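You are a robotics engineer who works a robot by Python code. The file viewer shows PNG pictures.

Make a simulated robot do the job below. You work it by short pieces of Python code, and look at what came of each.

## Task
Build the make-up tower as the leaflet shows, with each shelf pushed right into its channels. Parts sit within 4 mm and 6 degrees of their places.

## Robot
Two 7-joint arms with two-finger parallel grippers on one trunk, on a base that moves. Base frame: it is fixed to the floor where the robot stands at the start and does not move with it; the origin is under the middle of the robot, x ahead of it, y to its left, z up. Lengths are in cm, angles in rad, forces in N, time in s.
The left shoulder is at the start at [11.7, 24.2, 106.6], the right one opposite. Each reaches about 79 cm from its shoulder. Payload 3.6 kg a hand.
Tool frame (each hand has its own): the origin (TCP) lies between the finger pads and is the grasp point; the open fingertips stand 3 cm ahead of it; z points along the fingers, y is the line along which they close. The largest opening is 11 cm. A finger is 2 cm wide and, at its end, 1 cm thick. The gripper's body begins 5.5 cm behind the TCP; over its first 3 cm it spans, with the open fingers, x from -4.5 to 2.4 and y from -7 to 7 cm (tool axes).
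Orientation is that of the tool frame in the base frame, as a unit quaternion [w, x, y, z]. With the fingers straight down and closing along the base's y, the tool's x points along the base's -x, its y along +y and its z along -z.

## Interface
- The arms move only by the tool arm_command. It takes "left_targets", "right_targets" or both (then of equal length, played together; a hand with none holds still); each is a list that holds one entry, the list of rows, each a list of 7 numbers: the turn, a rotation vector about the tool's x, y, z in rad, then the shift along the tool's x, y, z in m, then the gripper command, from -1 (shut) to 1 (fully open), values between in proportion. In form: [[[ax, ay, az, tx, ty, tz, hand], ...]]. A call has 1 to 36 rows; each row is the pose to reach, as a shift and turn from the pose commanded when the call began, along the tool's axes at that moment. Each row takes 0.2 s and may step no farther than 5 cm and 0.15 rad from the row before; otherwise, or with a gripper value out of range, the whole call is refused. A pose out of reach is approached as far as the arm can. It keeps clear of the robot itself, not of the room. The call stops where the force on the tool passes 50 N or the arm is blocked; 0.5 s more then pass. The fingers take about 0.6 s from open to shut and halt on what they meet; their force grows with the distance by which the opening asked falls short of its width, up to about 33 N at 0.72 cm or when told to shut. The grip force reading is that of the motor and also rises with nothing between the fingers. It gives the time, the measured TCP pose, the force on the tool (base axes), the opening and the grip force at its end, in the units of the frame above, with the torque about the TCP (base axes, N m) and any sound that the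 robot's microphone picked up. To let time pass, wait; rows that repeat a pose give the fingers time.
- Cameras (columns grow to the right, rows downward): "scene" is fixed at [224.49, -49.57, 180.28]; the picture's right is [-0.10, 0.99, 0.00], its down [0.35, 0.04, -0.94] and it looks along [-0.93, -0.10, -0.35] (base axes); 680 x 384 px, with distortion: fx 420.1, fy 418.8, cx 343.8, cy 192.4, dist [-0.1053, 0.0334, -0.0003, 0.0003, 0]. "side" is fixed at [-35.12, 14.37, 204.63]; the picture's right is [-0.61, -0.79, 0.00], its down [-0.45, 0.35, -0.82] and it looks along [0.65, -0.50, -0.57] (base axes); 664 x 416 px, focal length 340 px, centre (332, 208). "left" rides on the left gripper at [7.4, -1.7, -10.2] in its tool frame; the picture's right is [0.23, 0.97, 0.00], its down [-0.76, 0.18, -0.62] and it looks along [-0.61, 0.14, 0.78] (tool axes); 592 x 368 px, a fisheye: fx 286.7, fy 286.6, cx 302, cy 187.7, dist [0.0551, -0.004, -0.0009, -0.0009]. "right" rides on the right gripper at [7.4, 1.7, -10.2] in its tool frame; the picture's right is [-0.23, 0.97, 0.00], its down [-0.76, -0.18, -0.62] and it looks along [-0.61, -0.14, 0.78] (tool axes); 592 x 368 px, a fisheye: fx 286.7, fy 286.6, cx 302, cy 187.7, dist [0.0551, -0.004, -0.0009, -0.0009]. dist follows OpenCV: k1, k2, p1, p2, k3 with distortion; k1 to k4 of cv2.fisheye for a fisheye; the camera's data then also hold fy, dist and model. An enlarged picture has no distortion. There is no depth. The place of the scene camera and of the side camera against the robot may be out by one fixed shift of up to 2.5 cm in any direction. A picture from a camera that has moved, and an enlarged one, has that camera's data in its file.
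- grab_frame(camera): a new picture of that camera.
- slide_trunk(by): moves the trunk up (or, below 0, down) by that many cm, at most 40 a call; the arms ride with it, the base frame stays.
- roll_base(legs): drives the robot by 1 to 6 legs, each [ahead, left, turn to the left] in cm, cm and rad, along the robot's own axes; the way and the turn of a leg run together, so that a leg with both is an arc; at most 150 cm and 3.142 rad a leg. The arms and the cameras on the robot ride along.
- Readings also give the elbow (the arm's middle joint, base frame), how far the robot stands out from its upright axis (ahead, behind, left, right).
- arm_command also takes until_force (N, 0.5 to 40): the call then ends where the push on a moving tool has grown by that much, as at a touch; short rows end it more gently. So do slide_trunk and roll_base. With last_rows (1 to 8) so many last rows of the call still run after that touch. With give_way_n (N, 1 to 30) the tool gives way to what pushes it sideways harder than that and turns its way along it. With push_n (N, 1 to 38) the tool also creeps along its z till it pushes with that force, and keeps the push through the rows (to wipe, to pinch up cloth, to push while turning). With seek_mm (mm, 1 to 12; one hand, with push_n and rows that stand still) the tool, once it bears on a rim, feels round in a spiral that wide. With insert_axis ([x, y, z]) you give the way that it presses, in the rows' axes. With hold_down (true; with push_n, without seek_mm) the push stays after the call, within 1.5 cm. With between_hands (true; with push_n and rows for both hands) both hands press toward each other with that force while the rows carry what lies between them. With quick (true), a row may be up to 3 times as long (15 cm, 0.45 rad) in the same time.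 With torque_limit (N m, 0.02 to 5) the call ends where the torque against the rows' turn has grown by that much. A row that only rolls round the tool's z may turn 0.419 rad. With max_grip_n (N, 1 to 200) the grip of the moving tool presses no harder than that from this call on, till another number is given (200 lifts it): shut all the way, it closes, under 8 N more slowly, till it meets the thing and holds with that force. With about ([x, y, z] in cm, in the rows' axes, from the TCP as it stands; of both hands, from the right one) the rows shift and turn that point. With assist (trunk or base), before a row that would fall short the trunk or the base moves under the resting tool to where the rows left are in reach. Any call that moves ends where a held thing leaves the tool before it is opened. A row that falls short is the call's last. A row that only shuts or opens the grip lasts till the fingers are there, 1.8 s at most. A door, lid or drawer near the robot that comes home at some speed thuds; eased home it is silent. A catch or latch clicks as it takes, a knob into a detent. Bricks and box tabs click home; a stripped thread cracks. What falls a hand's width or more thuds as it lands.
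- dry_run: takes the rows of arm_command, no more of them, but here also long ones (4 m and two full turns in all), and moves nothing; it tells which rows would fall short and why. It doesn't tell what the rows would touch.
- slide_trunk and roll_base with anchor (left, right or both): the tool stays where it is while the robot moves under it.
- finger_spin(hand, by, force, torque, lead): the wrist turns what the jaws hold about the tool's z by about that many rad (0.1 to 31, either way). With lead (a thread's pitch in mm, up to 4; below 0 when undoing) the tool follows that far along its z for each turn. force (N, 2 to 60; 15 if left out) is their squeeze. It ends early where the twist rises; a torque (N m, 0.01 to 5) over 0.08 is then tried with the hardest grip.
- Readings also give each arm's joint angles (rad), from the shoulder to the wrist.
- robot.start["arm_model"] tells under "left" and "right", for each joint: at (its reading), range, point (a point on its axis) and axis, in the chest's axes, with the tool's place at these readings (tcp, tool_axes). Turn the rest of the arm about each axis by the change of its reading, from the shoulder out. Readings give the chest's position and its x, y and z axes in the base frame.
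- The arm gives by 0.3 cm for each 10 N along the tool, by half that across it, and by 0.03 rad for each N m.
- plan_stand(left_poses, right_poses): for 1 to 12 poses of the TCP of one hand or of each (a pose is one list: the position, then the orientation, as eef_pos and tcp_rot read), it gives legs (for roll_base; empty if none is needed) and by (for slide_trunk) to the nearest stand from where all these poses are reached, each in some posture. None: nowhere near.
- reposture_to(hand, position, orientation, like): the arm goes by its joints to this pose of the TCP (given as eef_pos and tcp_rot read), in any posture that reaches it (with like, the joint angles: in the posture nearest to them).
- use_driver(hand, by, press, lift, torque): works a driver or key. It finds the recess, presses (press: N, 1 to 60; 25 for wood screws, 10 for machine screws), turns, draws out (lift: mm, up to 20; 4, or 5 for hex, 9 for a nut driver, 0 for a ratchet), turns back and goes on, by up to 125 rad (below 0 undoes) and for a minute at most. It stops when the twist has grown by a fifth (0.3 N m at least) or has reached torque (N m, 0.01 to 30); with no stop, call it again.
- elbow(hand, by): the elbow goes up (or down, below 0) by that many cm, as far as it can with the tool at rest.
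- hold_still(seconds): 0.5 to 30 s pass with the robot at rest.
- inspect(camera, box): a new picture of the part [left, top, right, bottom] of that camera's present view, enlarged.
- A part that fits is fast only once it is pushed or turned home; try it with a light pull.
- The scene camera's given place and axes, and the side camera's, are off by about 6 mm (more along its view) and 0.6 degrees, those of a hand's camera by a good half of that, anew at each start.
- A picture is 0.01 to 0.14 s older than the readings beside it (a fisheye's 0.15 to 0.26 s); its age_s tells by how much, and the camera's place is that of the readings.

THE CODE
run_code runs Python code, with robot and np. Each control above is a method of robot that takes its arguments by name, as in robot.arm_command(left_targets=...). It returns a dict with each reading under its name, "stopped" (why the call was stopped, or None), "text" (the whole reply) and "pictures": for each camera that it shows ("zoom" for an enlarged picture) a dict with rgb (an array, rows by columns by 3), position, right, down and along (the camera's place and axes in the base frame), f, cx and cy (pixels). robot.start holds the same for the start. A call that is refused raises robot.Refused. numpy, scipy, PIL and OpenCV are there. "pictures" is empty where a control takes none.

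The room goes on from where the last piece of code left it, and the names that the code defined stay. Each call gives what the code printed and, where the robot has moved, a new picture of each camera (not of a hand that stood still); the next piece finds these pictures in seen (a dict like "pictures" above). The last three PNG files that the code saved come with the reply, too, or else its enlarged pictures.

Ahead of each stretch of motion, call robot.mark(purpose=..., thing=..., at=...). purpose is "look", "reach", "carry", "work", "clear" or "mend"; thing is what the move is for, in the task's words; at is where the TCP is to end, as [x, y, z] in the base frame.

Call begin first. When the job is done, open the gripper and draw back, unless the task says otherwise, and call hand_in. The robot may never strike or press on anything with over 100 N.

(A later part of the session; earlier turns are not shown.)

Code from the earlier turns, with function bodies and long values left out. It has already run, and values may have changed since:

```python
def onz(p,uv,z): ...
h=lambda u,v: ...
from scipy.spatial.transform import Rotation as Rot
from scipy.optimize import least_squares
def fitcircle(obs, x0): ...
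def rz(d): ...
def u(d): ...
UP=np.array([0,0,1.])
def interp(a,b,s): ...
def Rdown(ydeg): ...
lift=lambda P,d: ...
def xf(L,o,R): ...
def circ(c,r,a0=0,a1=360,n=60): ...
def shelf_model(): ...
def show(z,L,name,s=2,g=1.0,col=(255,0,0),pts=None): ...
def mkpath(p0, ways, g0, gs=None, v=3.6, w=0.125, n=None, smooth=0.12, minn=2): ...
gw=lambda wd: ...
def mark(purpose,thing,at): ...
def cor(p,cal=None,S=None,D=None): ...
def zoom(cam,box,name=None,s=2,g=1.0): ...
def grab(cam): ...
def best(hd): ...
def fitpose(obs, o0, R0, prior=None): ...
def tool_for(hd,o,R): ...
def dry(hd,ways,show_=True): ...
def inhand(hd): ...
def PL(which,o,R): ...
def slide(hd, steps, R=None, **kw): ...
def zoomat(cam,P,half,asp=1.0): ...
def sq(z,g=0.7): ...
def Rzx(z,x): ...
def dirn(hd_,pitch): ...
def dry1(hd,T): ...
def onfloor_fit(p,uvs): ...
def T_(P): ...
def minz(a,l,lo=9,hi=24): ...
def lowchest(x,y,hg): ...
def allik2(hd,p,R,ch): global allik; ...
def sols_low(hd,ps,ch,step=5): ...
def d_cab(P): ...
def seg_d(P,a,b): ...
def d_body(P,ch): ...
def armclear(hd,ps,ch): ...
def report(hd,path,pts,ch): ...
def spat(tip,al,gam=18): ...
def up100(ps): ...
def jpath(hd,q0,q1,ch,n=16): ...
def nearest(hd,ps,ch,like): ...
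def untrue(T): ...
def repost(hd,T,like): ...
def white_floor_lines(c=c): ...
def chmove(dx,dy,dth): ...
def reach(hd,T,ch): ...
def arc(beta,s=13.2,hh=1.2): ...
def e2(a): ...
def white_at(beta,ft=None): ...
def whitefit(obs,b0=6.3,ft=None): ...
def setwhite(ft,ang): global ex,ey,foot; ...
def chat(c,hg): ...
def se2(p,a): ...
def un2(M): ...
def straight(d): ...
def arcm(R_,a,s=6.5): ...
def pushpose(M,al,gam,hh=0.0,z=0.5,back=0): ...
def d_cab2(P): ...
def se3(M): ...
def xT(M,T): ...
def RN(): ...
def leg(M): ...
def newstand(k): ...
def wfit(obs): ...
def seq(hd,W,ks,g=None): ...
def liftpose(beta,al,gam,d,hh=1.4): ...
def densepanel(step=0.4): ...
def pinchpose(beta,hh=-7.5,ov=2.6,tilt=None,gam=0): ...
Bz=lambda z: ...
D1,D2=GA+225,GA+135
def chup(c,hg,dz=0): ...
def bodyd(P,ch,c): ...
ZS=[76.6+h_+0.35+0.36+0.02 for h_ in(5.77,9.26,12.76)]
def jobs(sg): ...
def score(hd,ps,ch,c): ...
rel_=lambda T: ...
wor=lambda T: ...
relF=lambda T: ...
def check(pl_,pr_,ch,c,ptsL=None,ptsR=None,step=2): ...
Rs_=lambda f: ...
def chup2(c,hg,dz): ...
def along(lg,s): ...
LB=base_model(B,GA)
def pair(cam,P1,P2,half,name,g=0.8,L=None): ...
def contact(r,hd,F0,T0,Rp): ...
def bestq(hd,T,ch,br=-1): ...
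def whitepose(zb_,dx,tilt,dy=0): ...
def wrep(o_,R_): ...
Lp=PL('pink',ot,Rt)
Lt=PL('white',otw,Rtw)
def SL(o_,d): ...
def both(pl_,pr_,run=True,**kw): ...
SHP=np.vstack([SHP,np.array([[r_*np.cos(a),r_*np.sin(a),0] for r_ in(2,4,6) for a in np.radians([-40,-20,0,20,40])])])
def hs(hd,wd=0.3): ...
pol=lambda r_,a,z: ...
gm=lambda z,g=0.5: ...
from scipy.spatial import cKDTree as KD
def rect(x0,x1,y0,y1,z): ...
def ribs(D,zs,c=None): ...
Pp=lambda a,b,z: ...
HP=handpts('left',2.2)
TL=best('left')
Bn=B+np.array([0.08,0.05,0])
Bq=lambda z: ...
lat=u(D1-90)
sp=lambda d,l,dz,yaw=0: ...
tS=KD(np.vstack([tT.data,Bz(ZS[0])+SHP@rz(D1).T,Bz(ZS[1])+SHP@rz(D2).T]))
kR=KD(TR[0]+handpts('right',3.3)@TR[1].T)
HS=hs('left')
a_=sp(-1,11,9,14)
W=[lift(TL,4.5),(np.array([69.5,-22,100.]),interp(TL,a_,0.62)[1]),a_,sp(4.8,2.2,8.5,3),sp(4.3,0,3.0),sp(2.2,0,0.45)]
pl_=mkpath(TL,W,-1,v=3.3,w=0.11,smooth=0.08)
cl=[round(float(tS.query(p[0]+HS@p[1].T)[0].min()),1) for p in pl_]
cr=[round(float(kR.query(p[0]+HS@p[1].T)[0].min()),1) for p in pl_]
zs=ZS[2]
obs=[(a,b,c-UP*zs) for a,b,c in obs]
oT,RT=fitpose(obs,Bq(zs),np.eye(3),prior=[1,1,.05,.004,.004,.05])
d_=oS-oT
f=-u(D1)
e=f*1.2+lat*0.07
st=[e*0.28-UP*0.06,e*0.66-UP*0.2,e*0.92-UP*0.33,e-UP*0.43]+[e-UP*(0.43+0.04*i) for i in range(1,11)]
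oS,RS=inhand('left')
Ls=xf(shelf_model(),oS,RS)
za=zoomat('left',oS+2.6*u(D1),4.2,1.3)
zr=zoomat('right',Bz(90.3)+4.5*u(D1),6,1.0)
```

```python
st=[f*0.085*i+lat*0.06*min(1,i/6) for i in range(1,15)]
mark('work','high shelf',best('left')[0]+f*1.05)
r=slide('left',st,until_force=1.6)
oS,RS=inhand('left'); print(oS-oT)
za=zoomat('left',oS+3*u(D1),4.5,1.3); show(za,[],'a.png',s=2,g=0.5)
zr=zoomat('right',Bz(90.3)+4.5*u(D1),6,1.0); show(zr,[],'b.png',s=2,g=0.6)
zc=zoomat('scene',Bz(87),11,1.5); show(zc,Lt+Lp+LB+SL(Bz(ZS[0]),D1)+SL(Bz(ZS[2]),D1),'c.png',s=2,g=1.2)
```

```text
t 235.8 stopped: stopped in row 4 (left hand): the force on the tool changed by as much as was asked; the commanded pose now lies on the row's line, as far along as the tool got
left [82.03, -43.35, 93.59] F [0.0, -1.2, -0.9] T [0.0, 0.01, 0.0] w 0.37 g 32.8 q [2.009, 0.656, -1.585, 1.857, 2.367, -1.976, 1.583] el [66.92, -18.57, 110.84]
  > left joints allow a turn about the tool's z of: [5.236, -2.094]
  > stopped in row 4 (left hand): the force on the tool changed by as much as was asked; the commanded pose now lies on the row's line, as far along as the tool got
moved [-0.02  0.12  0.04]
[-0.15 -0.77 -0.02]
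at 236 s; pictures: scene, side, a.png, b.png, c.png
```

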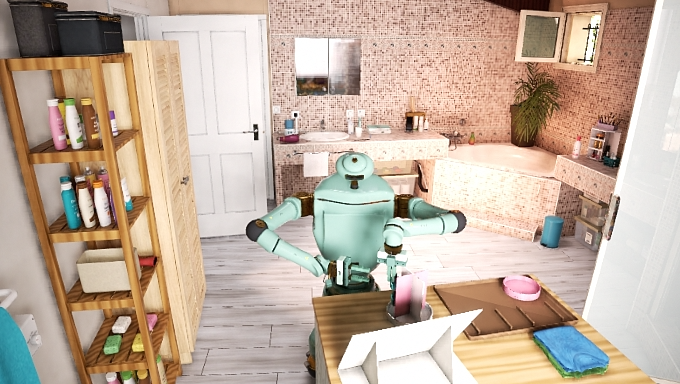

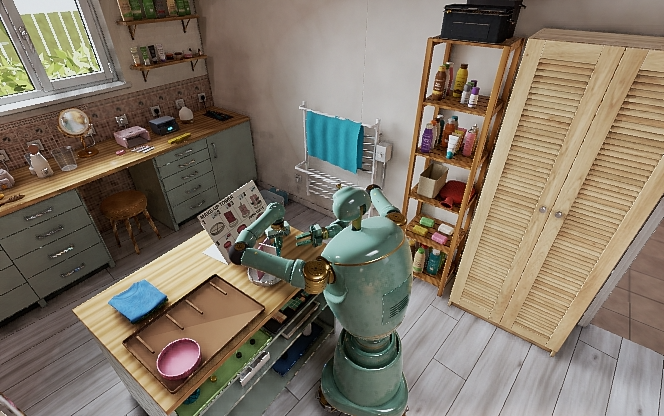

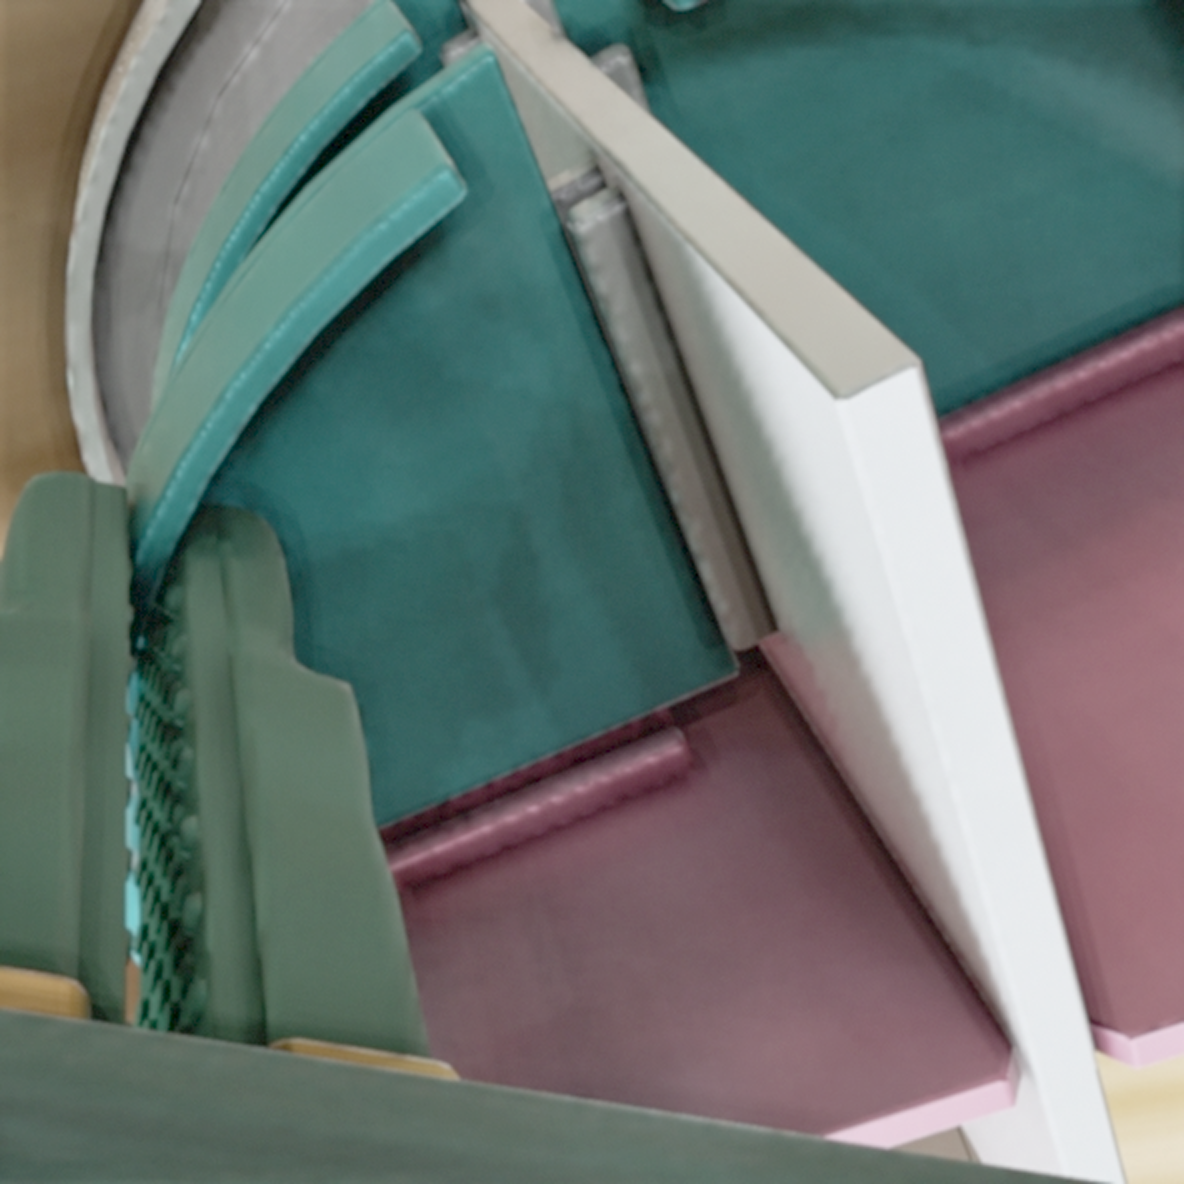

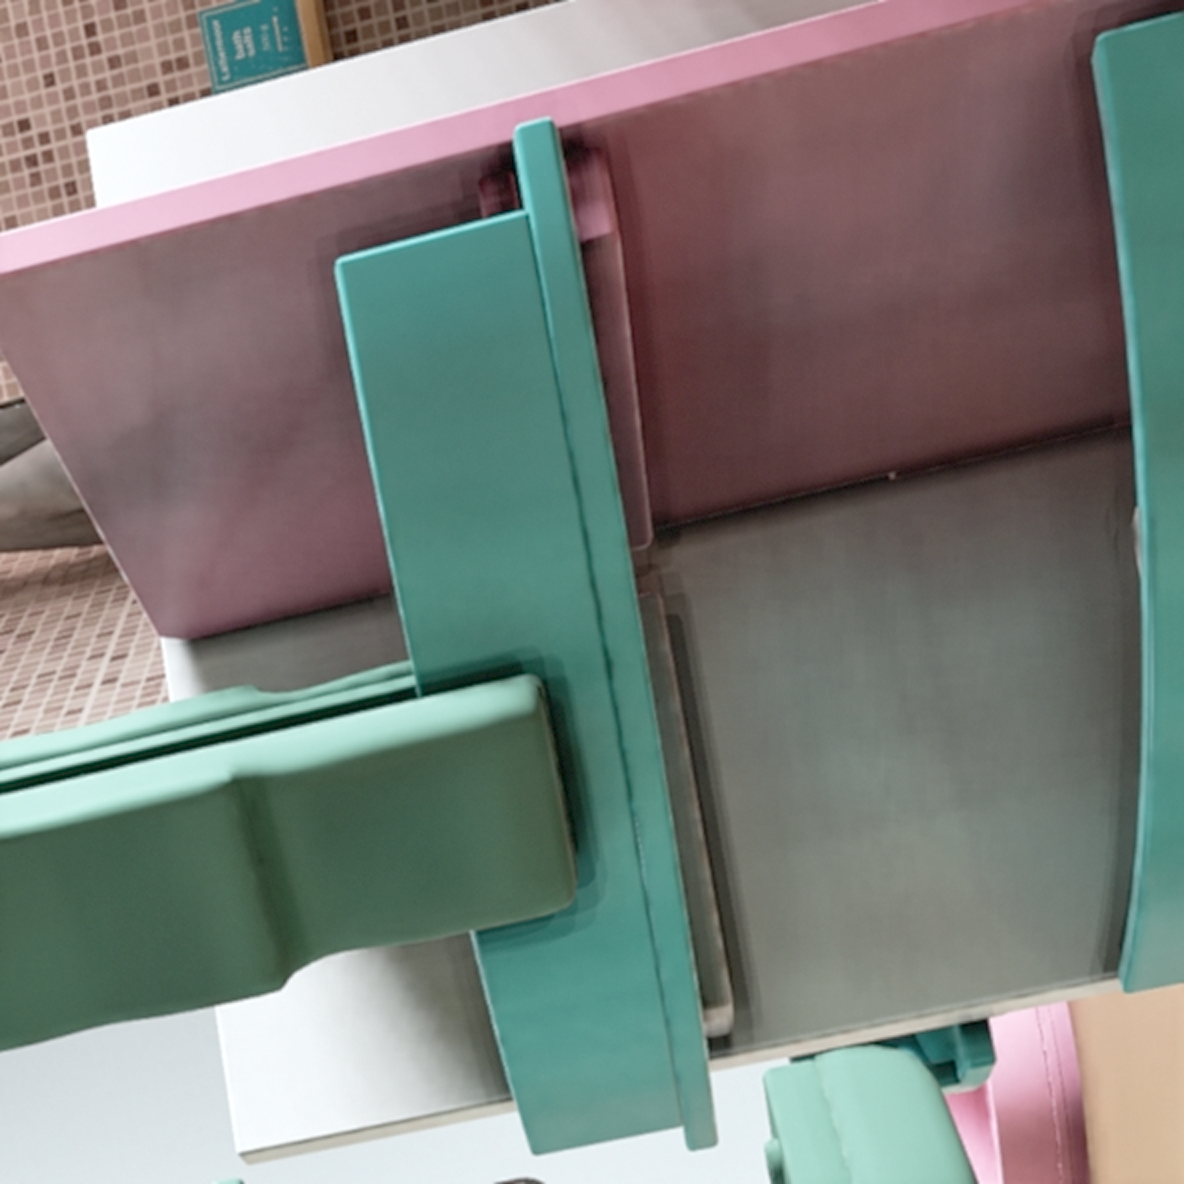

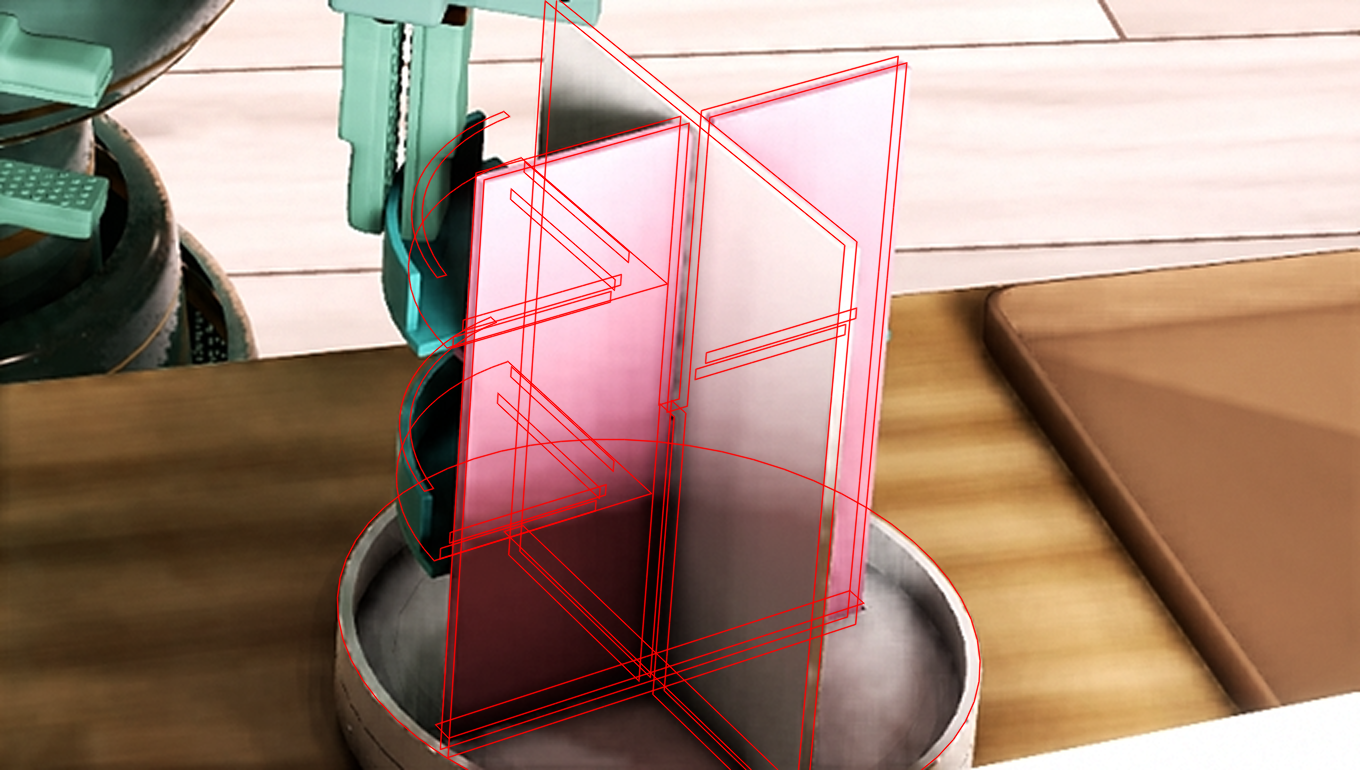

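```python
st=[f*0.085*i-UP*0.04*min(1,i/2) for i in range(1,13)]
mark('work','high shelf',best('left')[0]+f*0.95)
r=slide('left',st,until_force=2.4)
oS,RS=inhand('left'); print(oS-oT)
za=zoomat('left',oS+3*u(D1),4.5,1.3); show(za,[],'a.png',s=2,g=0.5)
zr=zoomat('right',Bz(90.3)+4.5*u(D1),6,1.0); show(zr,[],'b.png',s=2,g=0.6)
zc=zoomat('scene',Bz(87),11,1.5); show(zc,Lt+Lp+LB+SL(Bz(ZS[0]),D1)+SL(Bz(ZS[2]),D1),'c.png',s=2,g=1.2)
```

```text
t 238.8 stopped: stopped in row 12 (left hand): the force on the tool changed by as much as was asked; the commanded pose now lies on the row's line, as far along as the tool got
left [82.22, -42.56, 93.61] F [1.0, 0.0, 2.4] T [0.01, 0.03, -0.04] w 0.37 g 33.1 q [2.005, 0.672, -1.583, 1.852, 2.367, -1.981, 1.562] el [66.82, -18.01, 110.55]
  > left joints allow a turn about the tool's z of: [5.061, -2.094]
  > stopped in row 12 (left hand): the force on the tool changed by as much as was asked; the commanded pose now lies on the row's line, as far along as the tool got
moved [0.21 0.88 0.02]
[ 0.07  0.1  -0.  ]
at 239 s; pictures: scene, left, side, a.png, b.png, c.png
```

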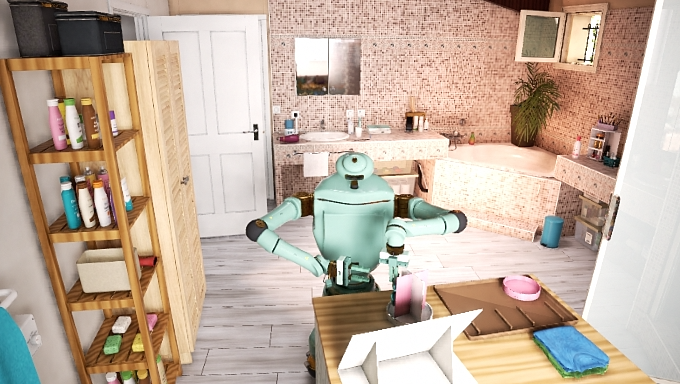

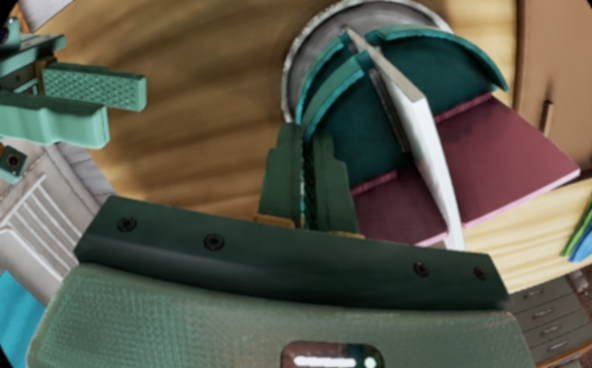

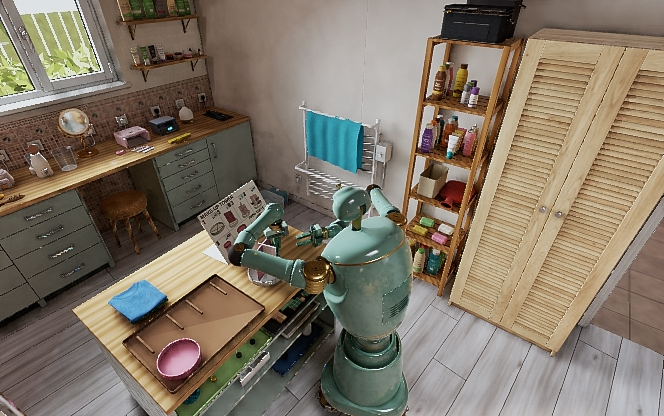

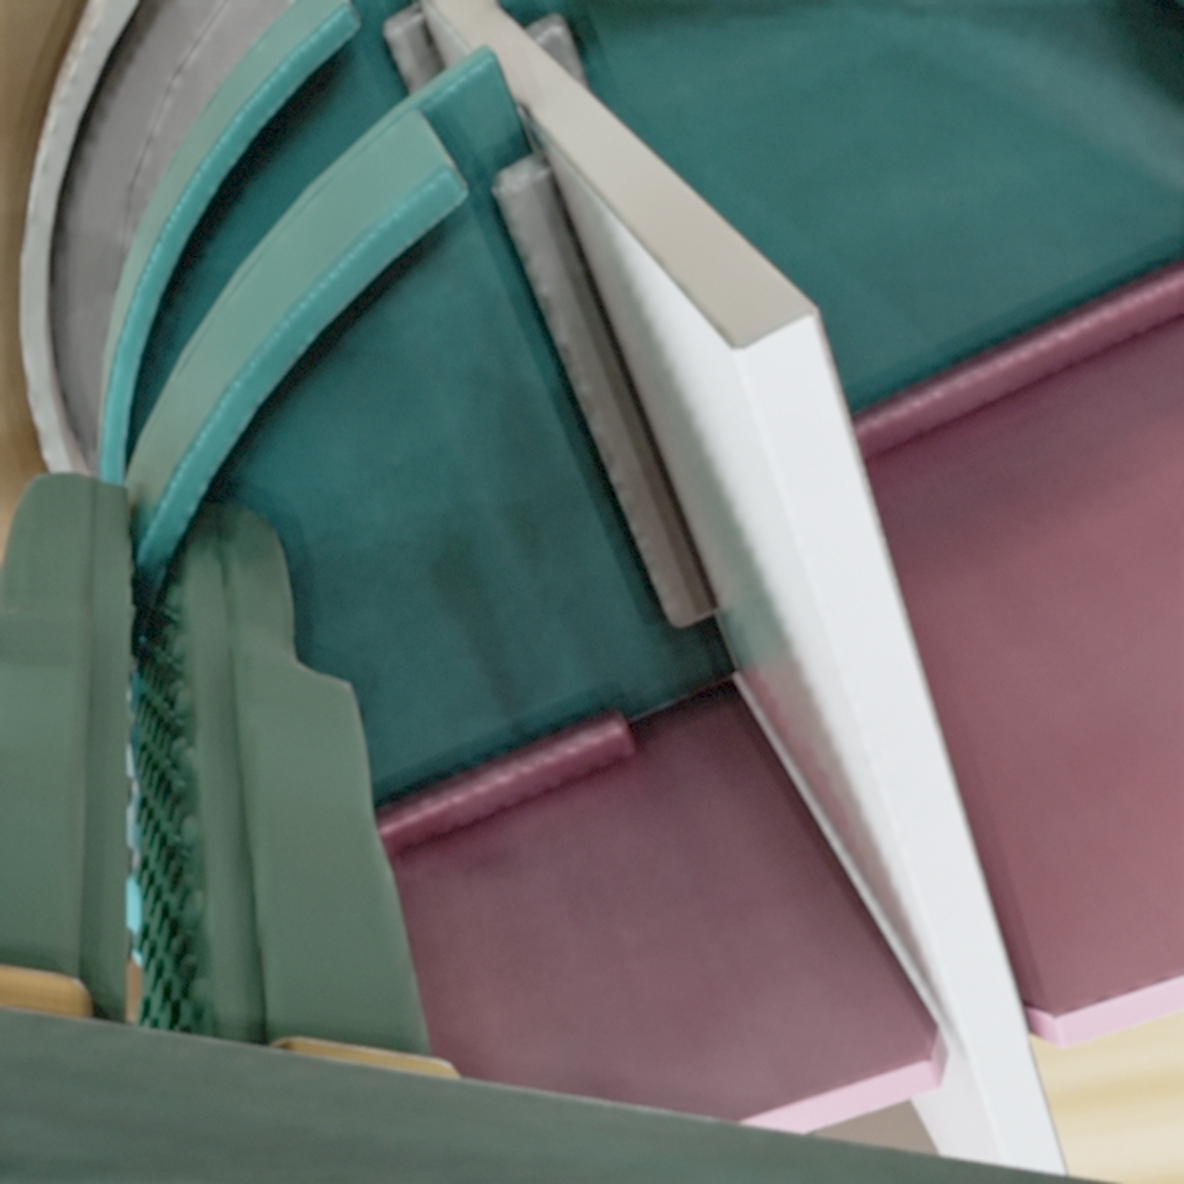

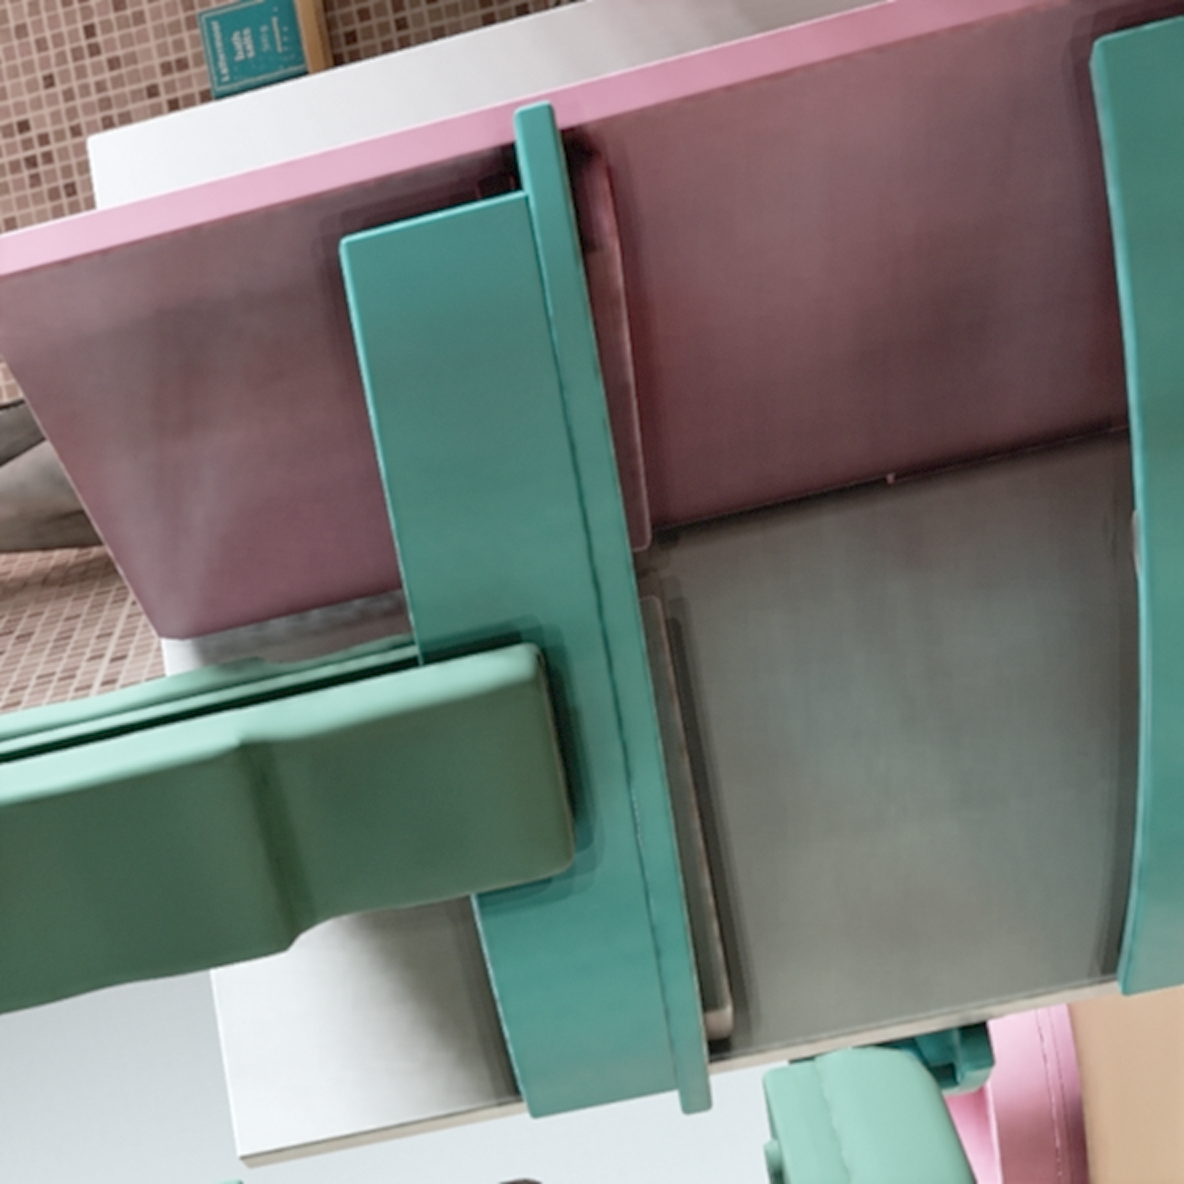

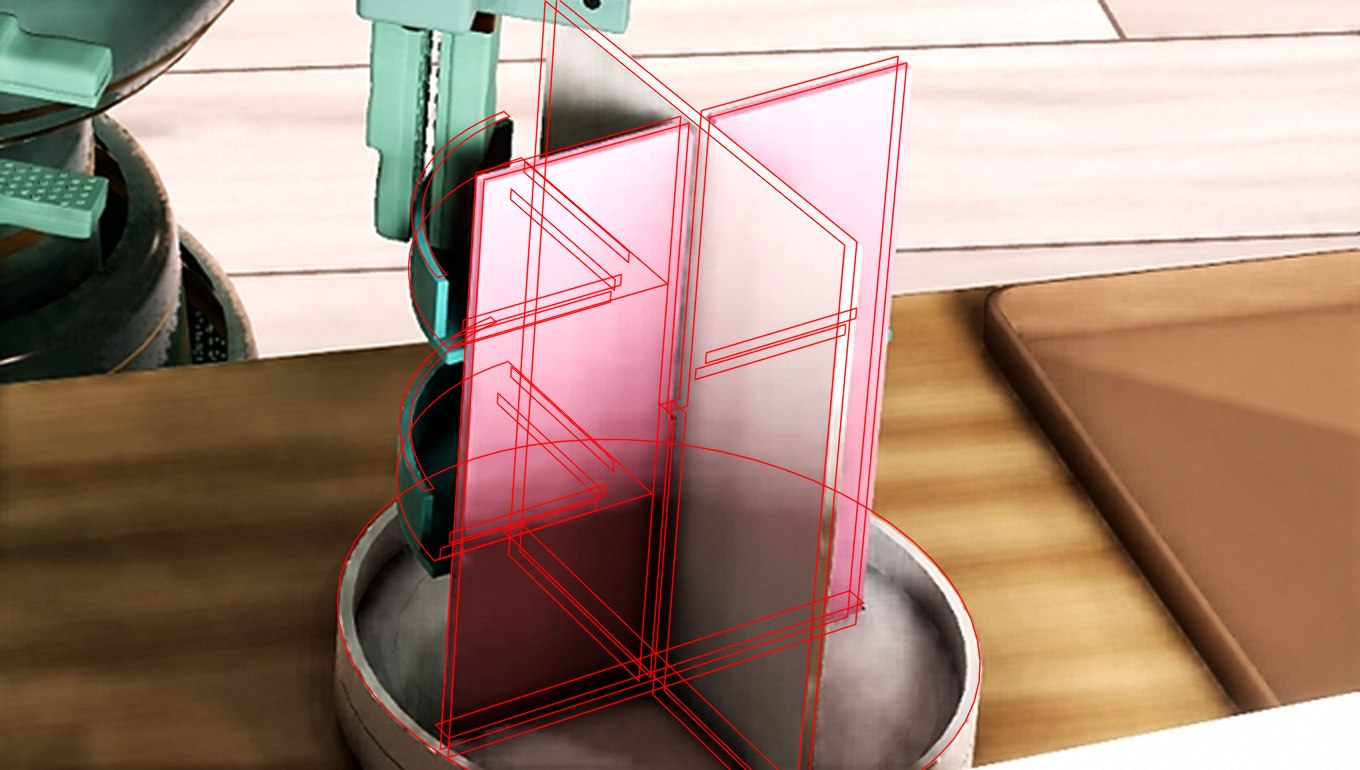

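```python
T0=best('left'); g=gw(2.2)
pl_=[(T0[0],T0[1],g)]+mkpath(T0,[lift(T0,3.2)],g,v=2.0,n=3)
mark('clear','high shelf',pl_[-1][0])
r=both(pl_,None)
za=zoomat('left',Bz(ZS[2])+1.5*u(215),7,1.3); show(za,[],'a.png',s=2,g=0.5)
zc=zoomat('scene',np.array([61.8,15.5,78.]),6,1.77); show(zc,[],'c.png',s=2,g=1.3)
zs=zoomat('side',np.array([61.8,15.5,78.]),9,1.5); show(zs,[],'b.png',s=2,g=0.7)
```

```text
every row is in reach
left err [-0.09  0.02 -0.05] [-0.03  0.02  0.06]
t 240.2 stopped: None
left [82.07, -42.45, 96.81] F [0.1, 0.0, -1.0] T [0.01, 0.0, 0.04] w 2.2 g 0.0 q [2.086, 0.665, -1.588, 1.826, 2.463, -2.025, 1.574] el [66.38, -18.01, 113.22]
  > left joints allow a turn about the tool's z of: [5.236, -2.094]
at 240 s; pictures: scene, left, side, a.png, c.png, b.png
```

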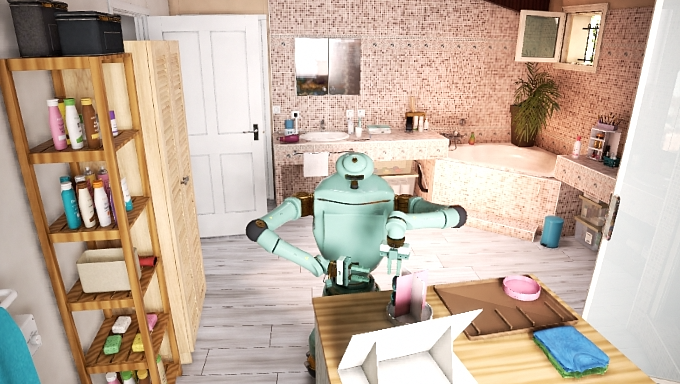

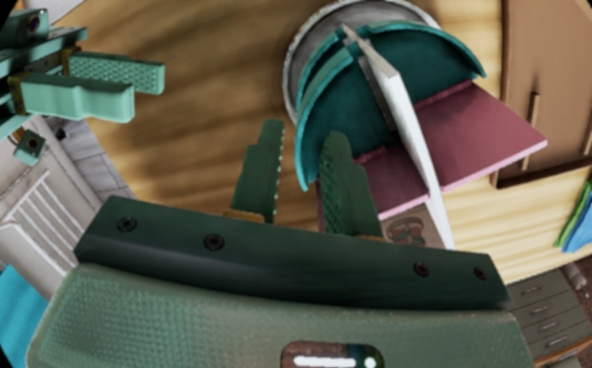

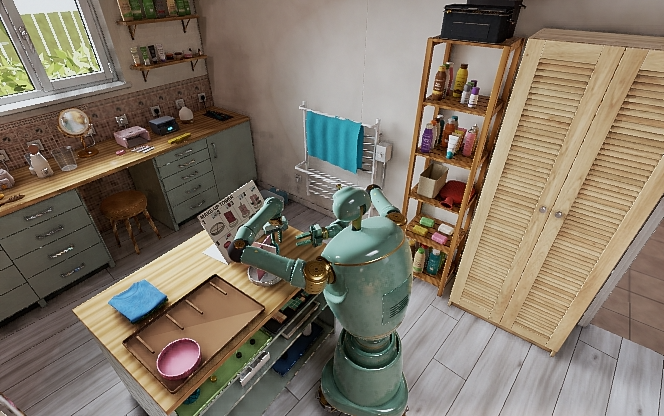

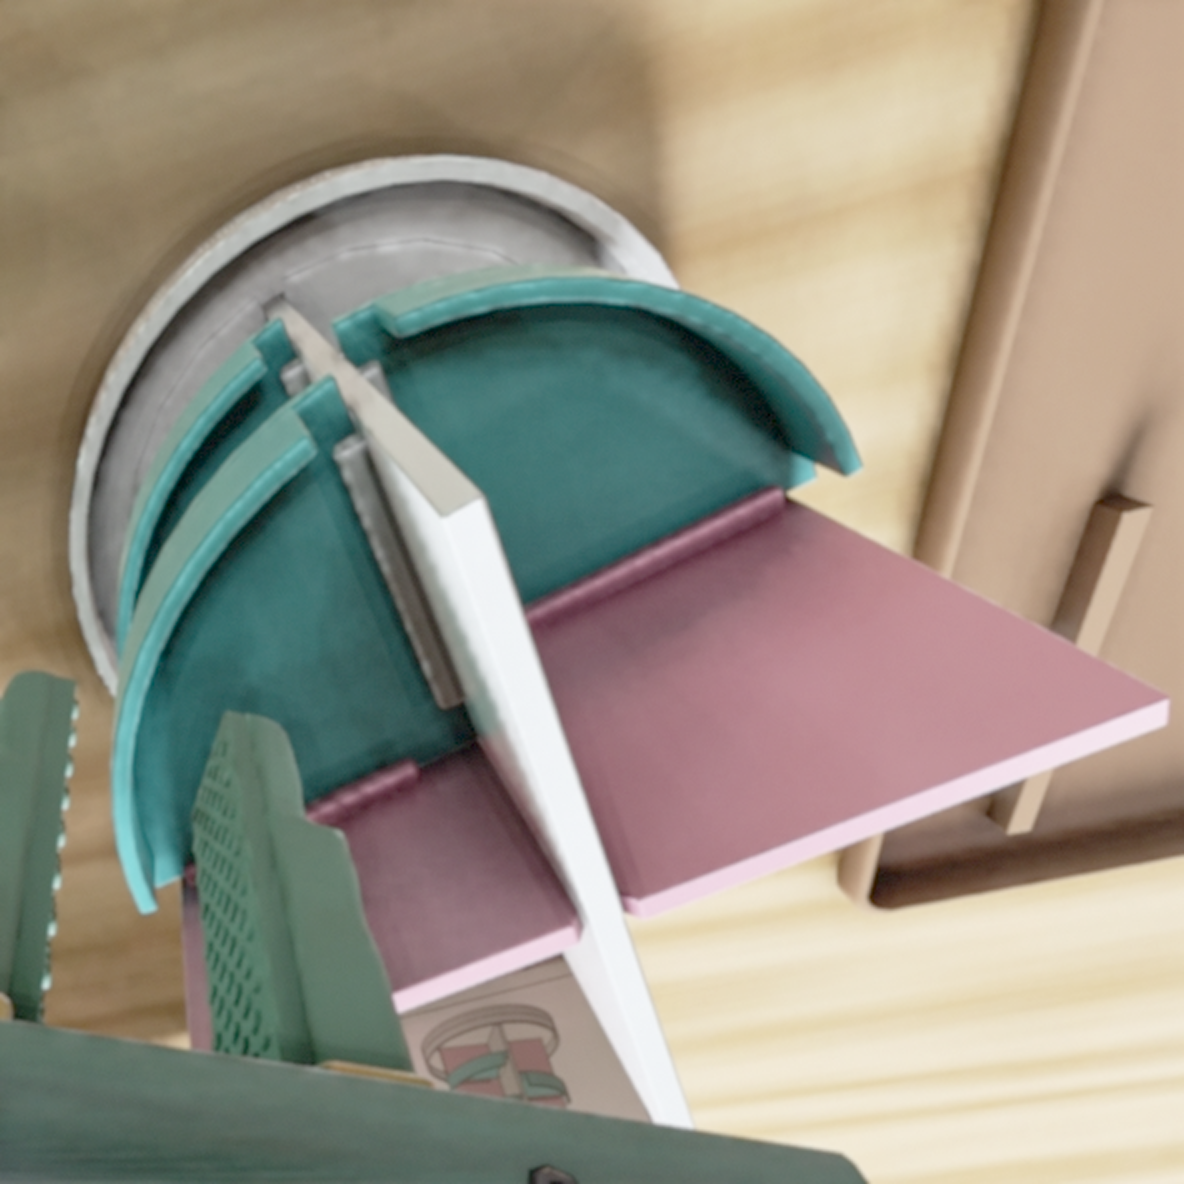

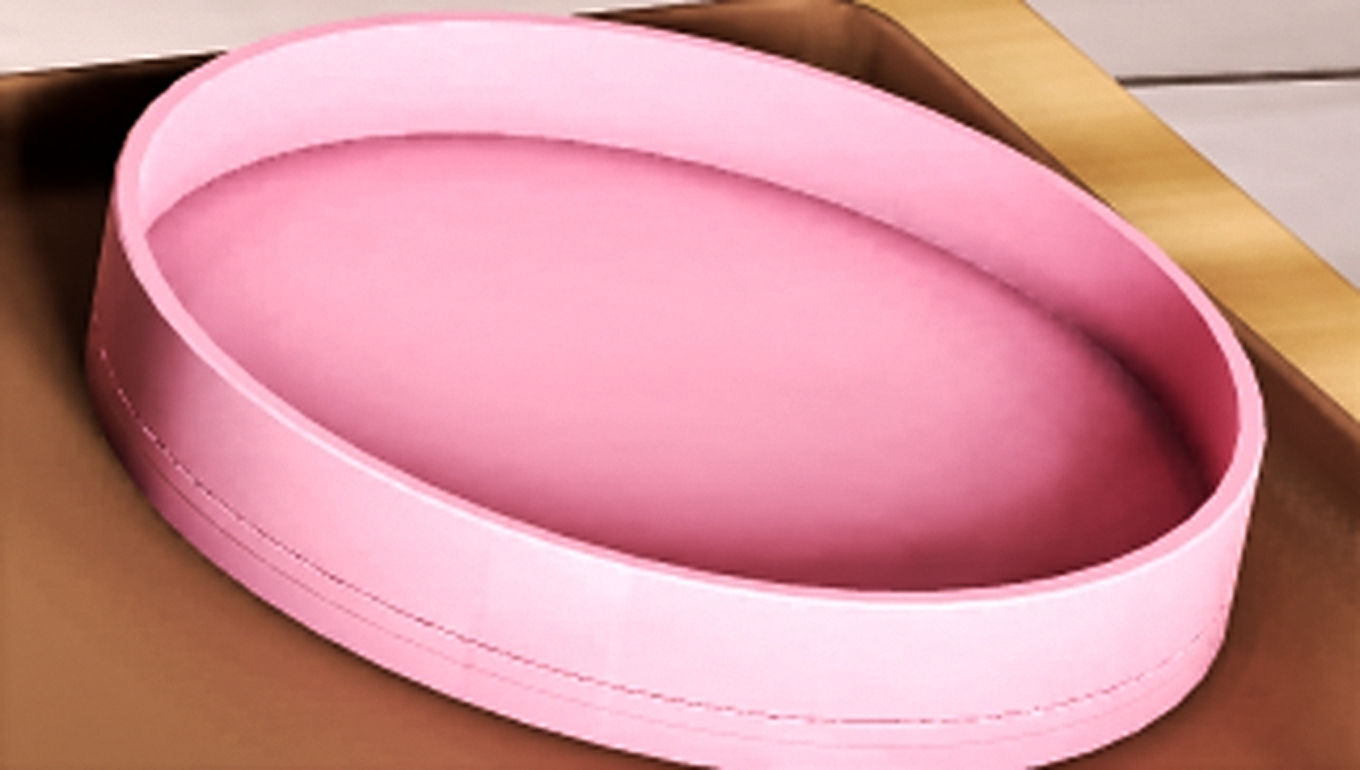

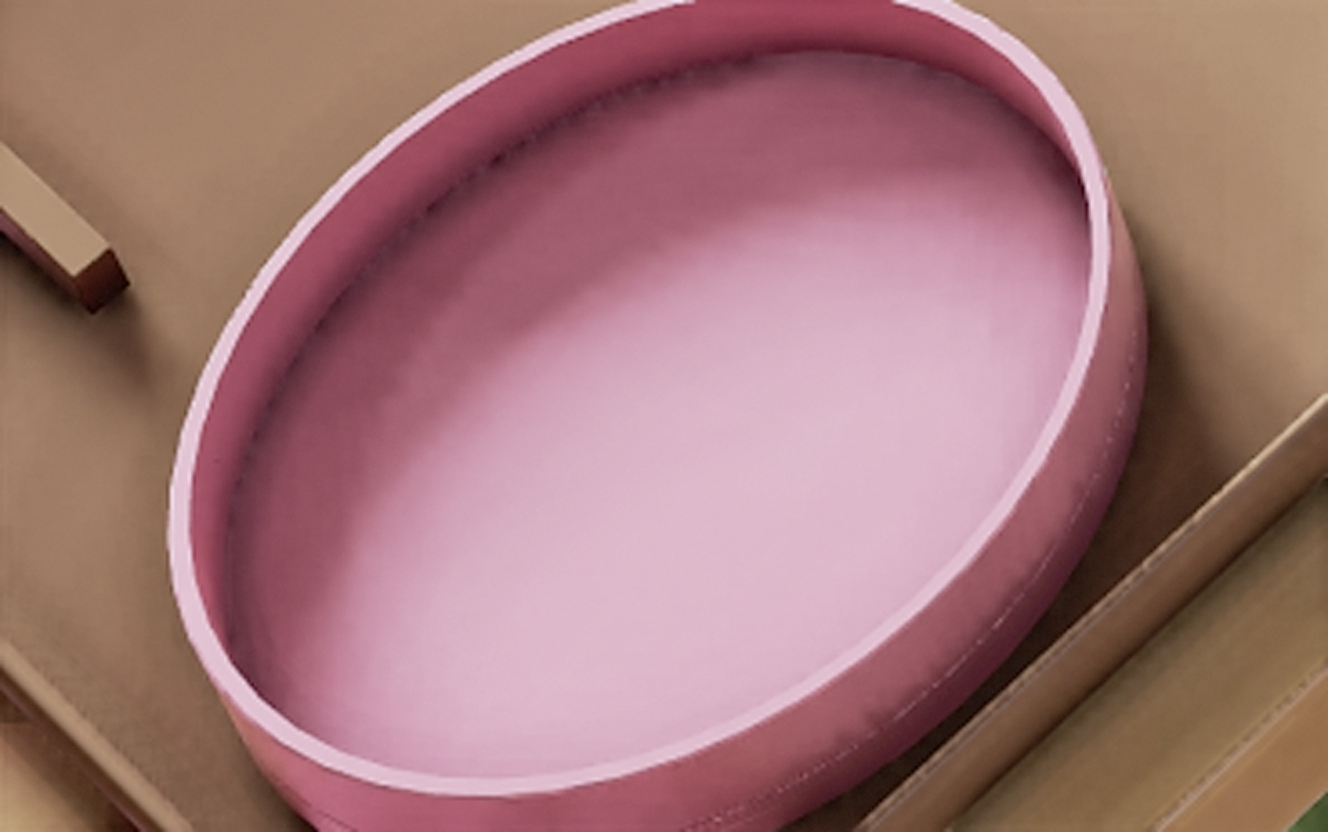

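```python
o1=[(zc,h(*p)) for p in[(115,180),(200,66),(450,10),(800,60),(1050,163),(1266,430),(1150,560),(900,603),(600,553),(300,438),(150,295)]]
o2=[(zs,h(*p)) for p in[(168,520),(213,345),(360,160),(560,30),(1050,72),(1110,220),(1075,400),(950,595),(760,725),(500,796),(300,755),(200,660)]]
x,e=fitcircle(o1+o2,[61.8,15.5,79.5,7.95]); print('rim outer',x,e); DC=x.copy()
i1=[(zc,h(*p)) for p in[(138,195),(1238,420),(900,590),(450,22)]]+[(zs,h(*p)) for p in[(191,520),(1090,230),(500,778),(370,172),(940,580)]]
print('rim inner',fitcircle(i1,x))
f1=[(zc,h(*p)) for p in[(150,232),(280,155),(470,133),(700,162),(900,228),(1100,345)]]+[(zs,h(*p)) for p in[(232,520),(320,325),(500,160),(700,70),(830,50),(1000,100)]]
print('floor',fitcircle(f1,x))
def zfor(pts,r):
    return [round(float(least_squares(lambda z:[np.hypot(*(onz(cor(p),uv,z[0])[:2]-DC[:2]))-r],[77.]).x[0]),2) for p,uv in pts]
print('seam1',zfor([(zc,h(*p)) for p in[(300,560),(600,683),(880,722),(1100,692)]],DC[3]))
print('seam2',zfor([(zc,h(*p)) for p in[(300,582),(600,706),(880,746)]],DC[3]))
print('bottom',zfor([(zc,h(*p)) for p in[(200,555),(400,675),(600,745),(1120,738)]],DC[3]))
print('floor z',zfor(f1,DC[3]-0.3))
zl=zoom('side',[200,178,275,268]); show(zl,[],'a.png',s=2,g=0.7)
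```

```text
rim outer [61.79 15.38 79.51  7.98] 0.2102950560279515
rim inner (array([61.77, 15.38, 79.49,  7.63]), np.float64(0.07237371648615287))
floor (array([61.79, 15.38, 77.52,  7.59]), np.float64(0.07722618667049819))
seam1 [77.46, 77.49, 77.51, 77.51]
seam2 [77.12, 77.11, 77.1]
bottom [76.42, 76.48, 76.48, 76.51]
floor z [77.32, 77.43, 77.46, 77.47, 77.46, 77.46, 77.28, 77.4, 77.34, 77.39, 77.5, 77.22]
at 240 s; pictures: a.png
```

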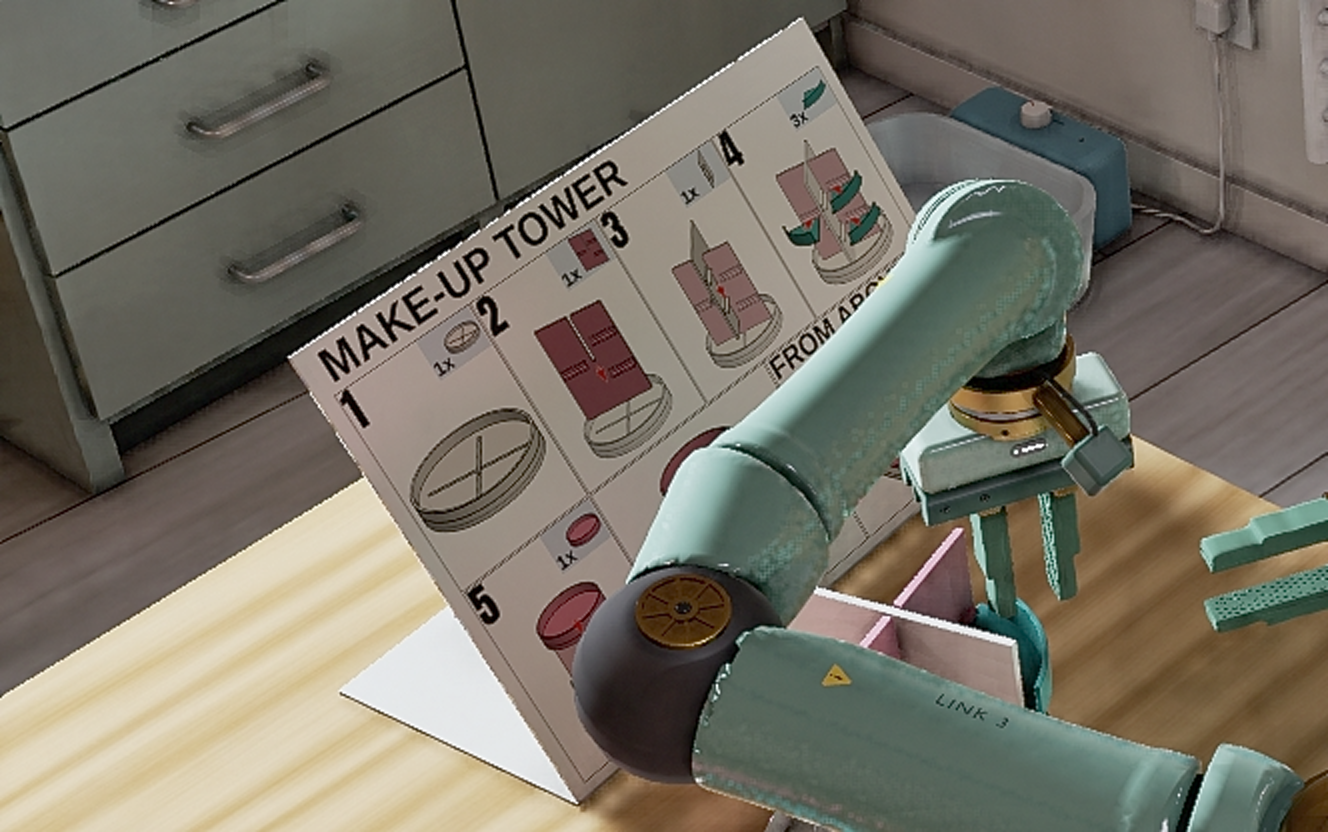

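```python
Dc=np.array([61.78,15.38,76.5])   # dish bottom centre
T0=best('left')
GD=(Dc+7.79*u(257)+UP*(3.0-1.65+3),Rdown(77))
W=[(T0[0]+UP*5.2+u(230)*1.5,T0[1]),(np.array([70.5,-36,102.5]),Rdown(77)),(np.array([61.5,0,91.]),Rdown(77)),lift(GD,5.5),GD]
pl_=mkpath(T0,W,g,v=3.8,w=0.13,smooth=0.07)
tS=KD(np.vstack([tS.data,Bz(ZS[2])+SHP@rz(D1).T]))
cl=[round(float(tS.query(p[0]+HP@p[1].T)[0].min()),1) for p in pl_]; cr=[round(float(kR.query(p[0]+HP@p[1].T)[0].min()),1) for p in pl_]
print(len(pl_),cl,min(cr)); print([(p[0]-GD[0]).round(1) for p in pl_[-5:]])
if min(cl[1:])>2.2 and min(cr)>3:
    mark('reach','top dish',GD[0])
    r=both(pl_,None)
    TL=best('left')
    def dish_model(): return [circ(UP*3,7.96),circ(UP*3,7.62),circ(UP*0,7.96),circ(UP*1,7.62)]
    pl=grab('left'); show(pl,xf(dish_model(),Dc,np.eye(3)),'a.png',s=2,g=0.8)
    zc=zoomat('scene',Dc+UP*3+u(257)*2,7,1.77); show(zc,xf(dish_model()+[],Dc,np.eye(3))+xf([rect(-1,1,1.1,2.1,3),rect(-1,1,-1.1,-2.1,3)],*TL),'c.png',s=2,g=1.2)
    zl=zoom('side',[212,205,272,268]); show(zl,[],'b.png',s=2,g=0.7)
```

```text
22 [2.5, 2.7, 3.3, 3.5, 4.3, 6.4, 8.1, 9.4, 10.8, 12.2, 13.5, 15.6, 17.9, 20.4, 23.2, 26.2, 29.3, 32.2, 34.5, 35.4, 35.4, 35.4] 6.6
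[array([ 0.7, -3.9,  7.8]), array([ 0.2, -1.3,  5.7]), array([ 0. , -0.2,  2.8]), array([ 0. , -0. ,  0.7]), array([0., 0., 0.])]
every row is in reach
left err [ 0.01 -0.02  0.1 ] [-0.34 -0.06  0.16]
t 245.1 stopped: None
left [60.26, 7.69, 80.95] F [1.3, -0.6, -1.3] T [-0.03, 0.05, -0.01] w 2.2 g 0.1 q [2.459, 1.876, -2.159, 1.459, 2.005, -1.887, -0.054] el [35.42, -6.99, 101.08]
  > left joints allow a turn about the tool's z of: [2.967, -3.142]
at 245 s; pictures: scene, left, side, a.png, c.png, b.png
```

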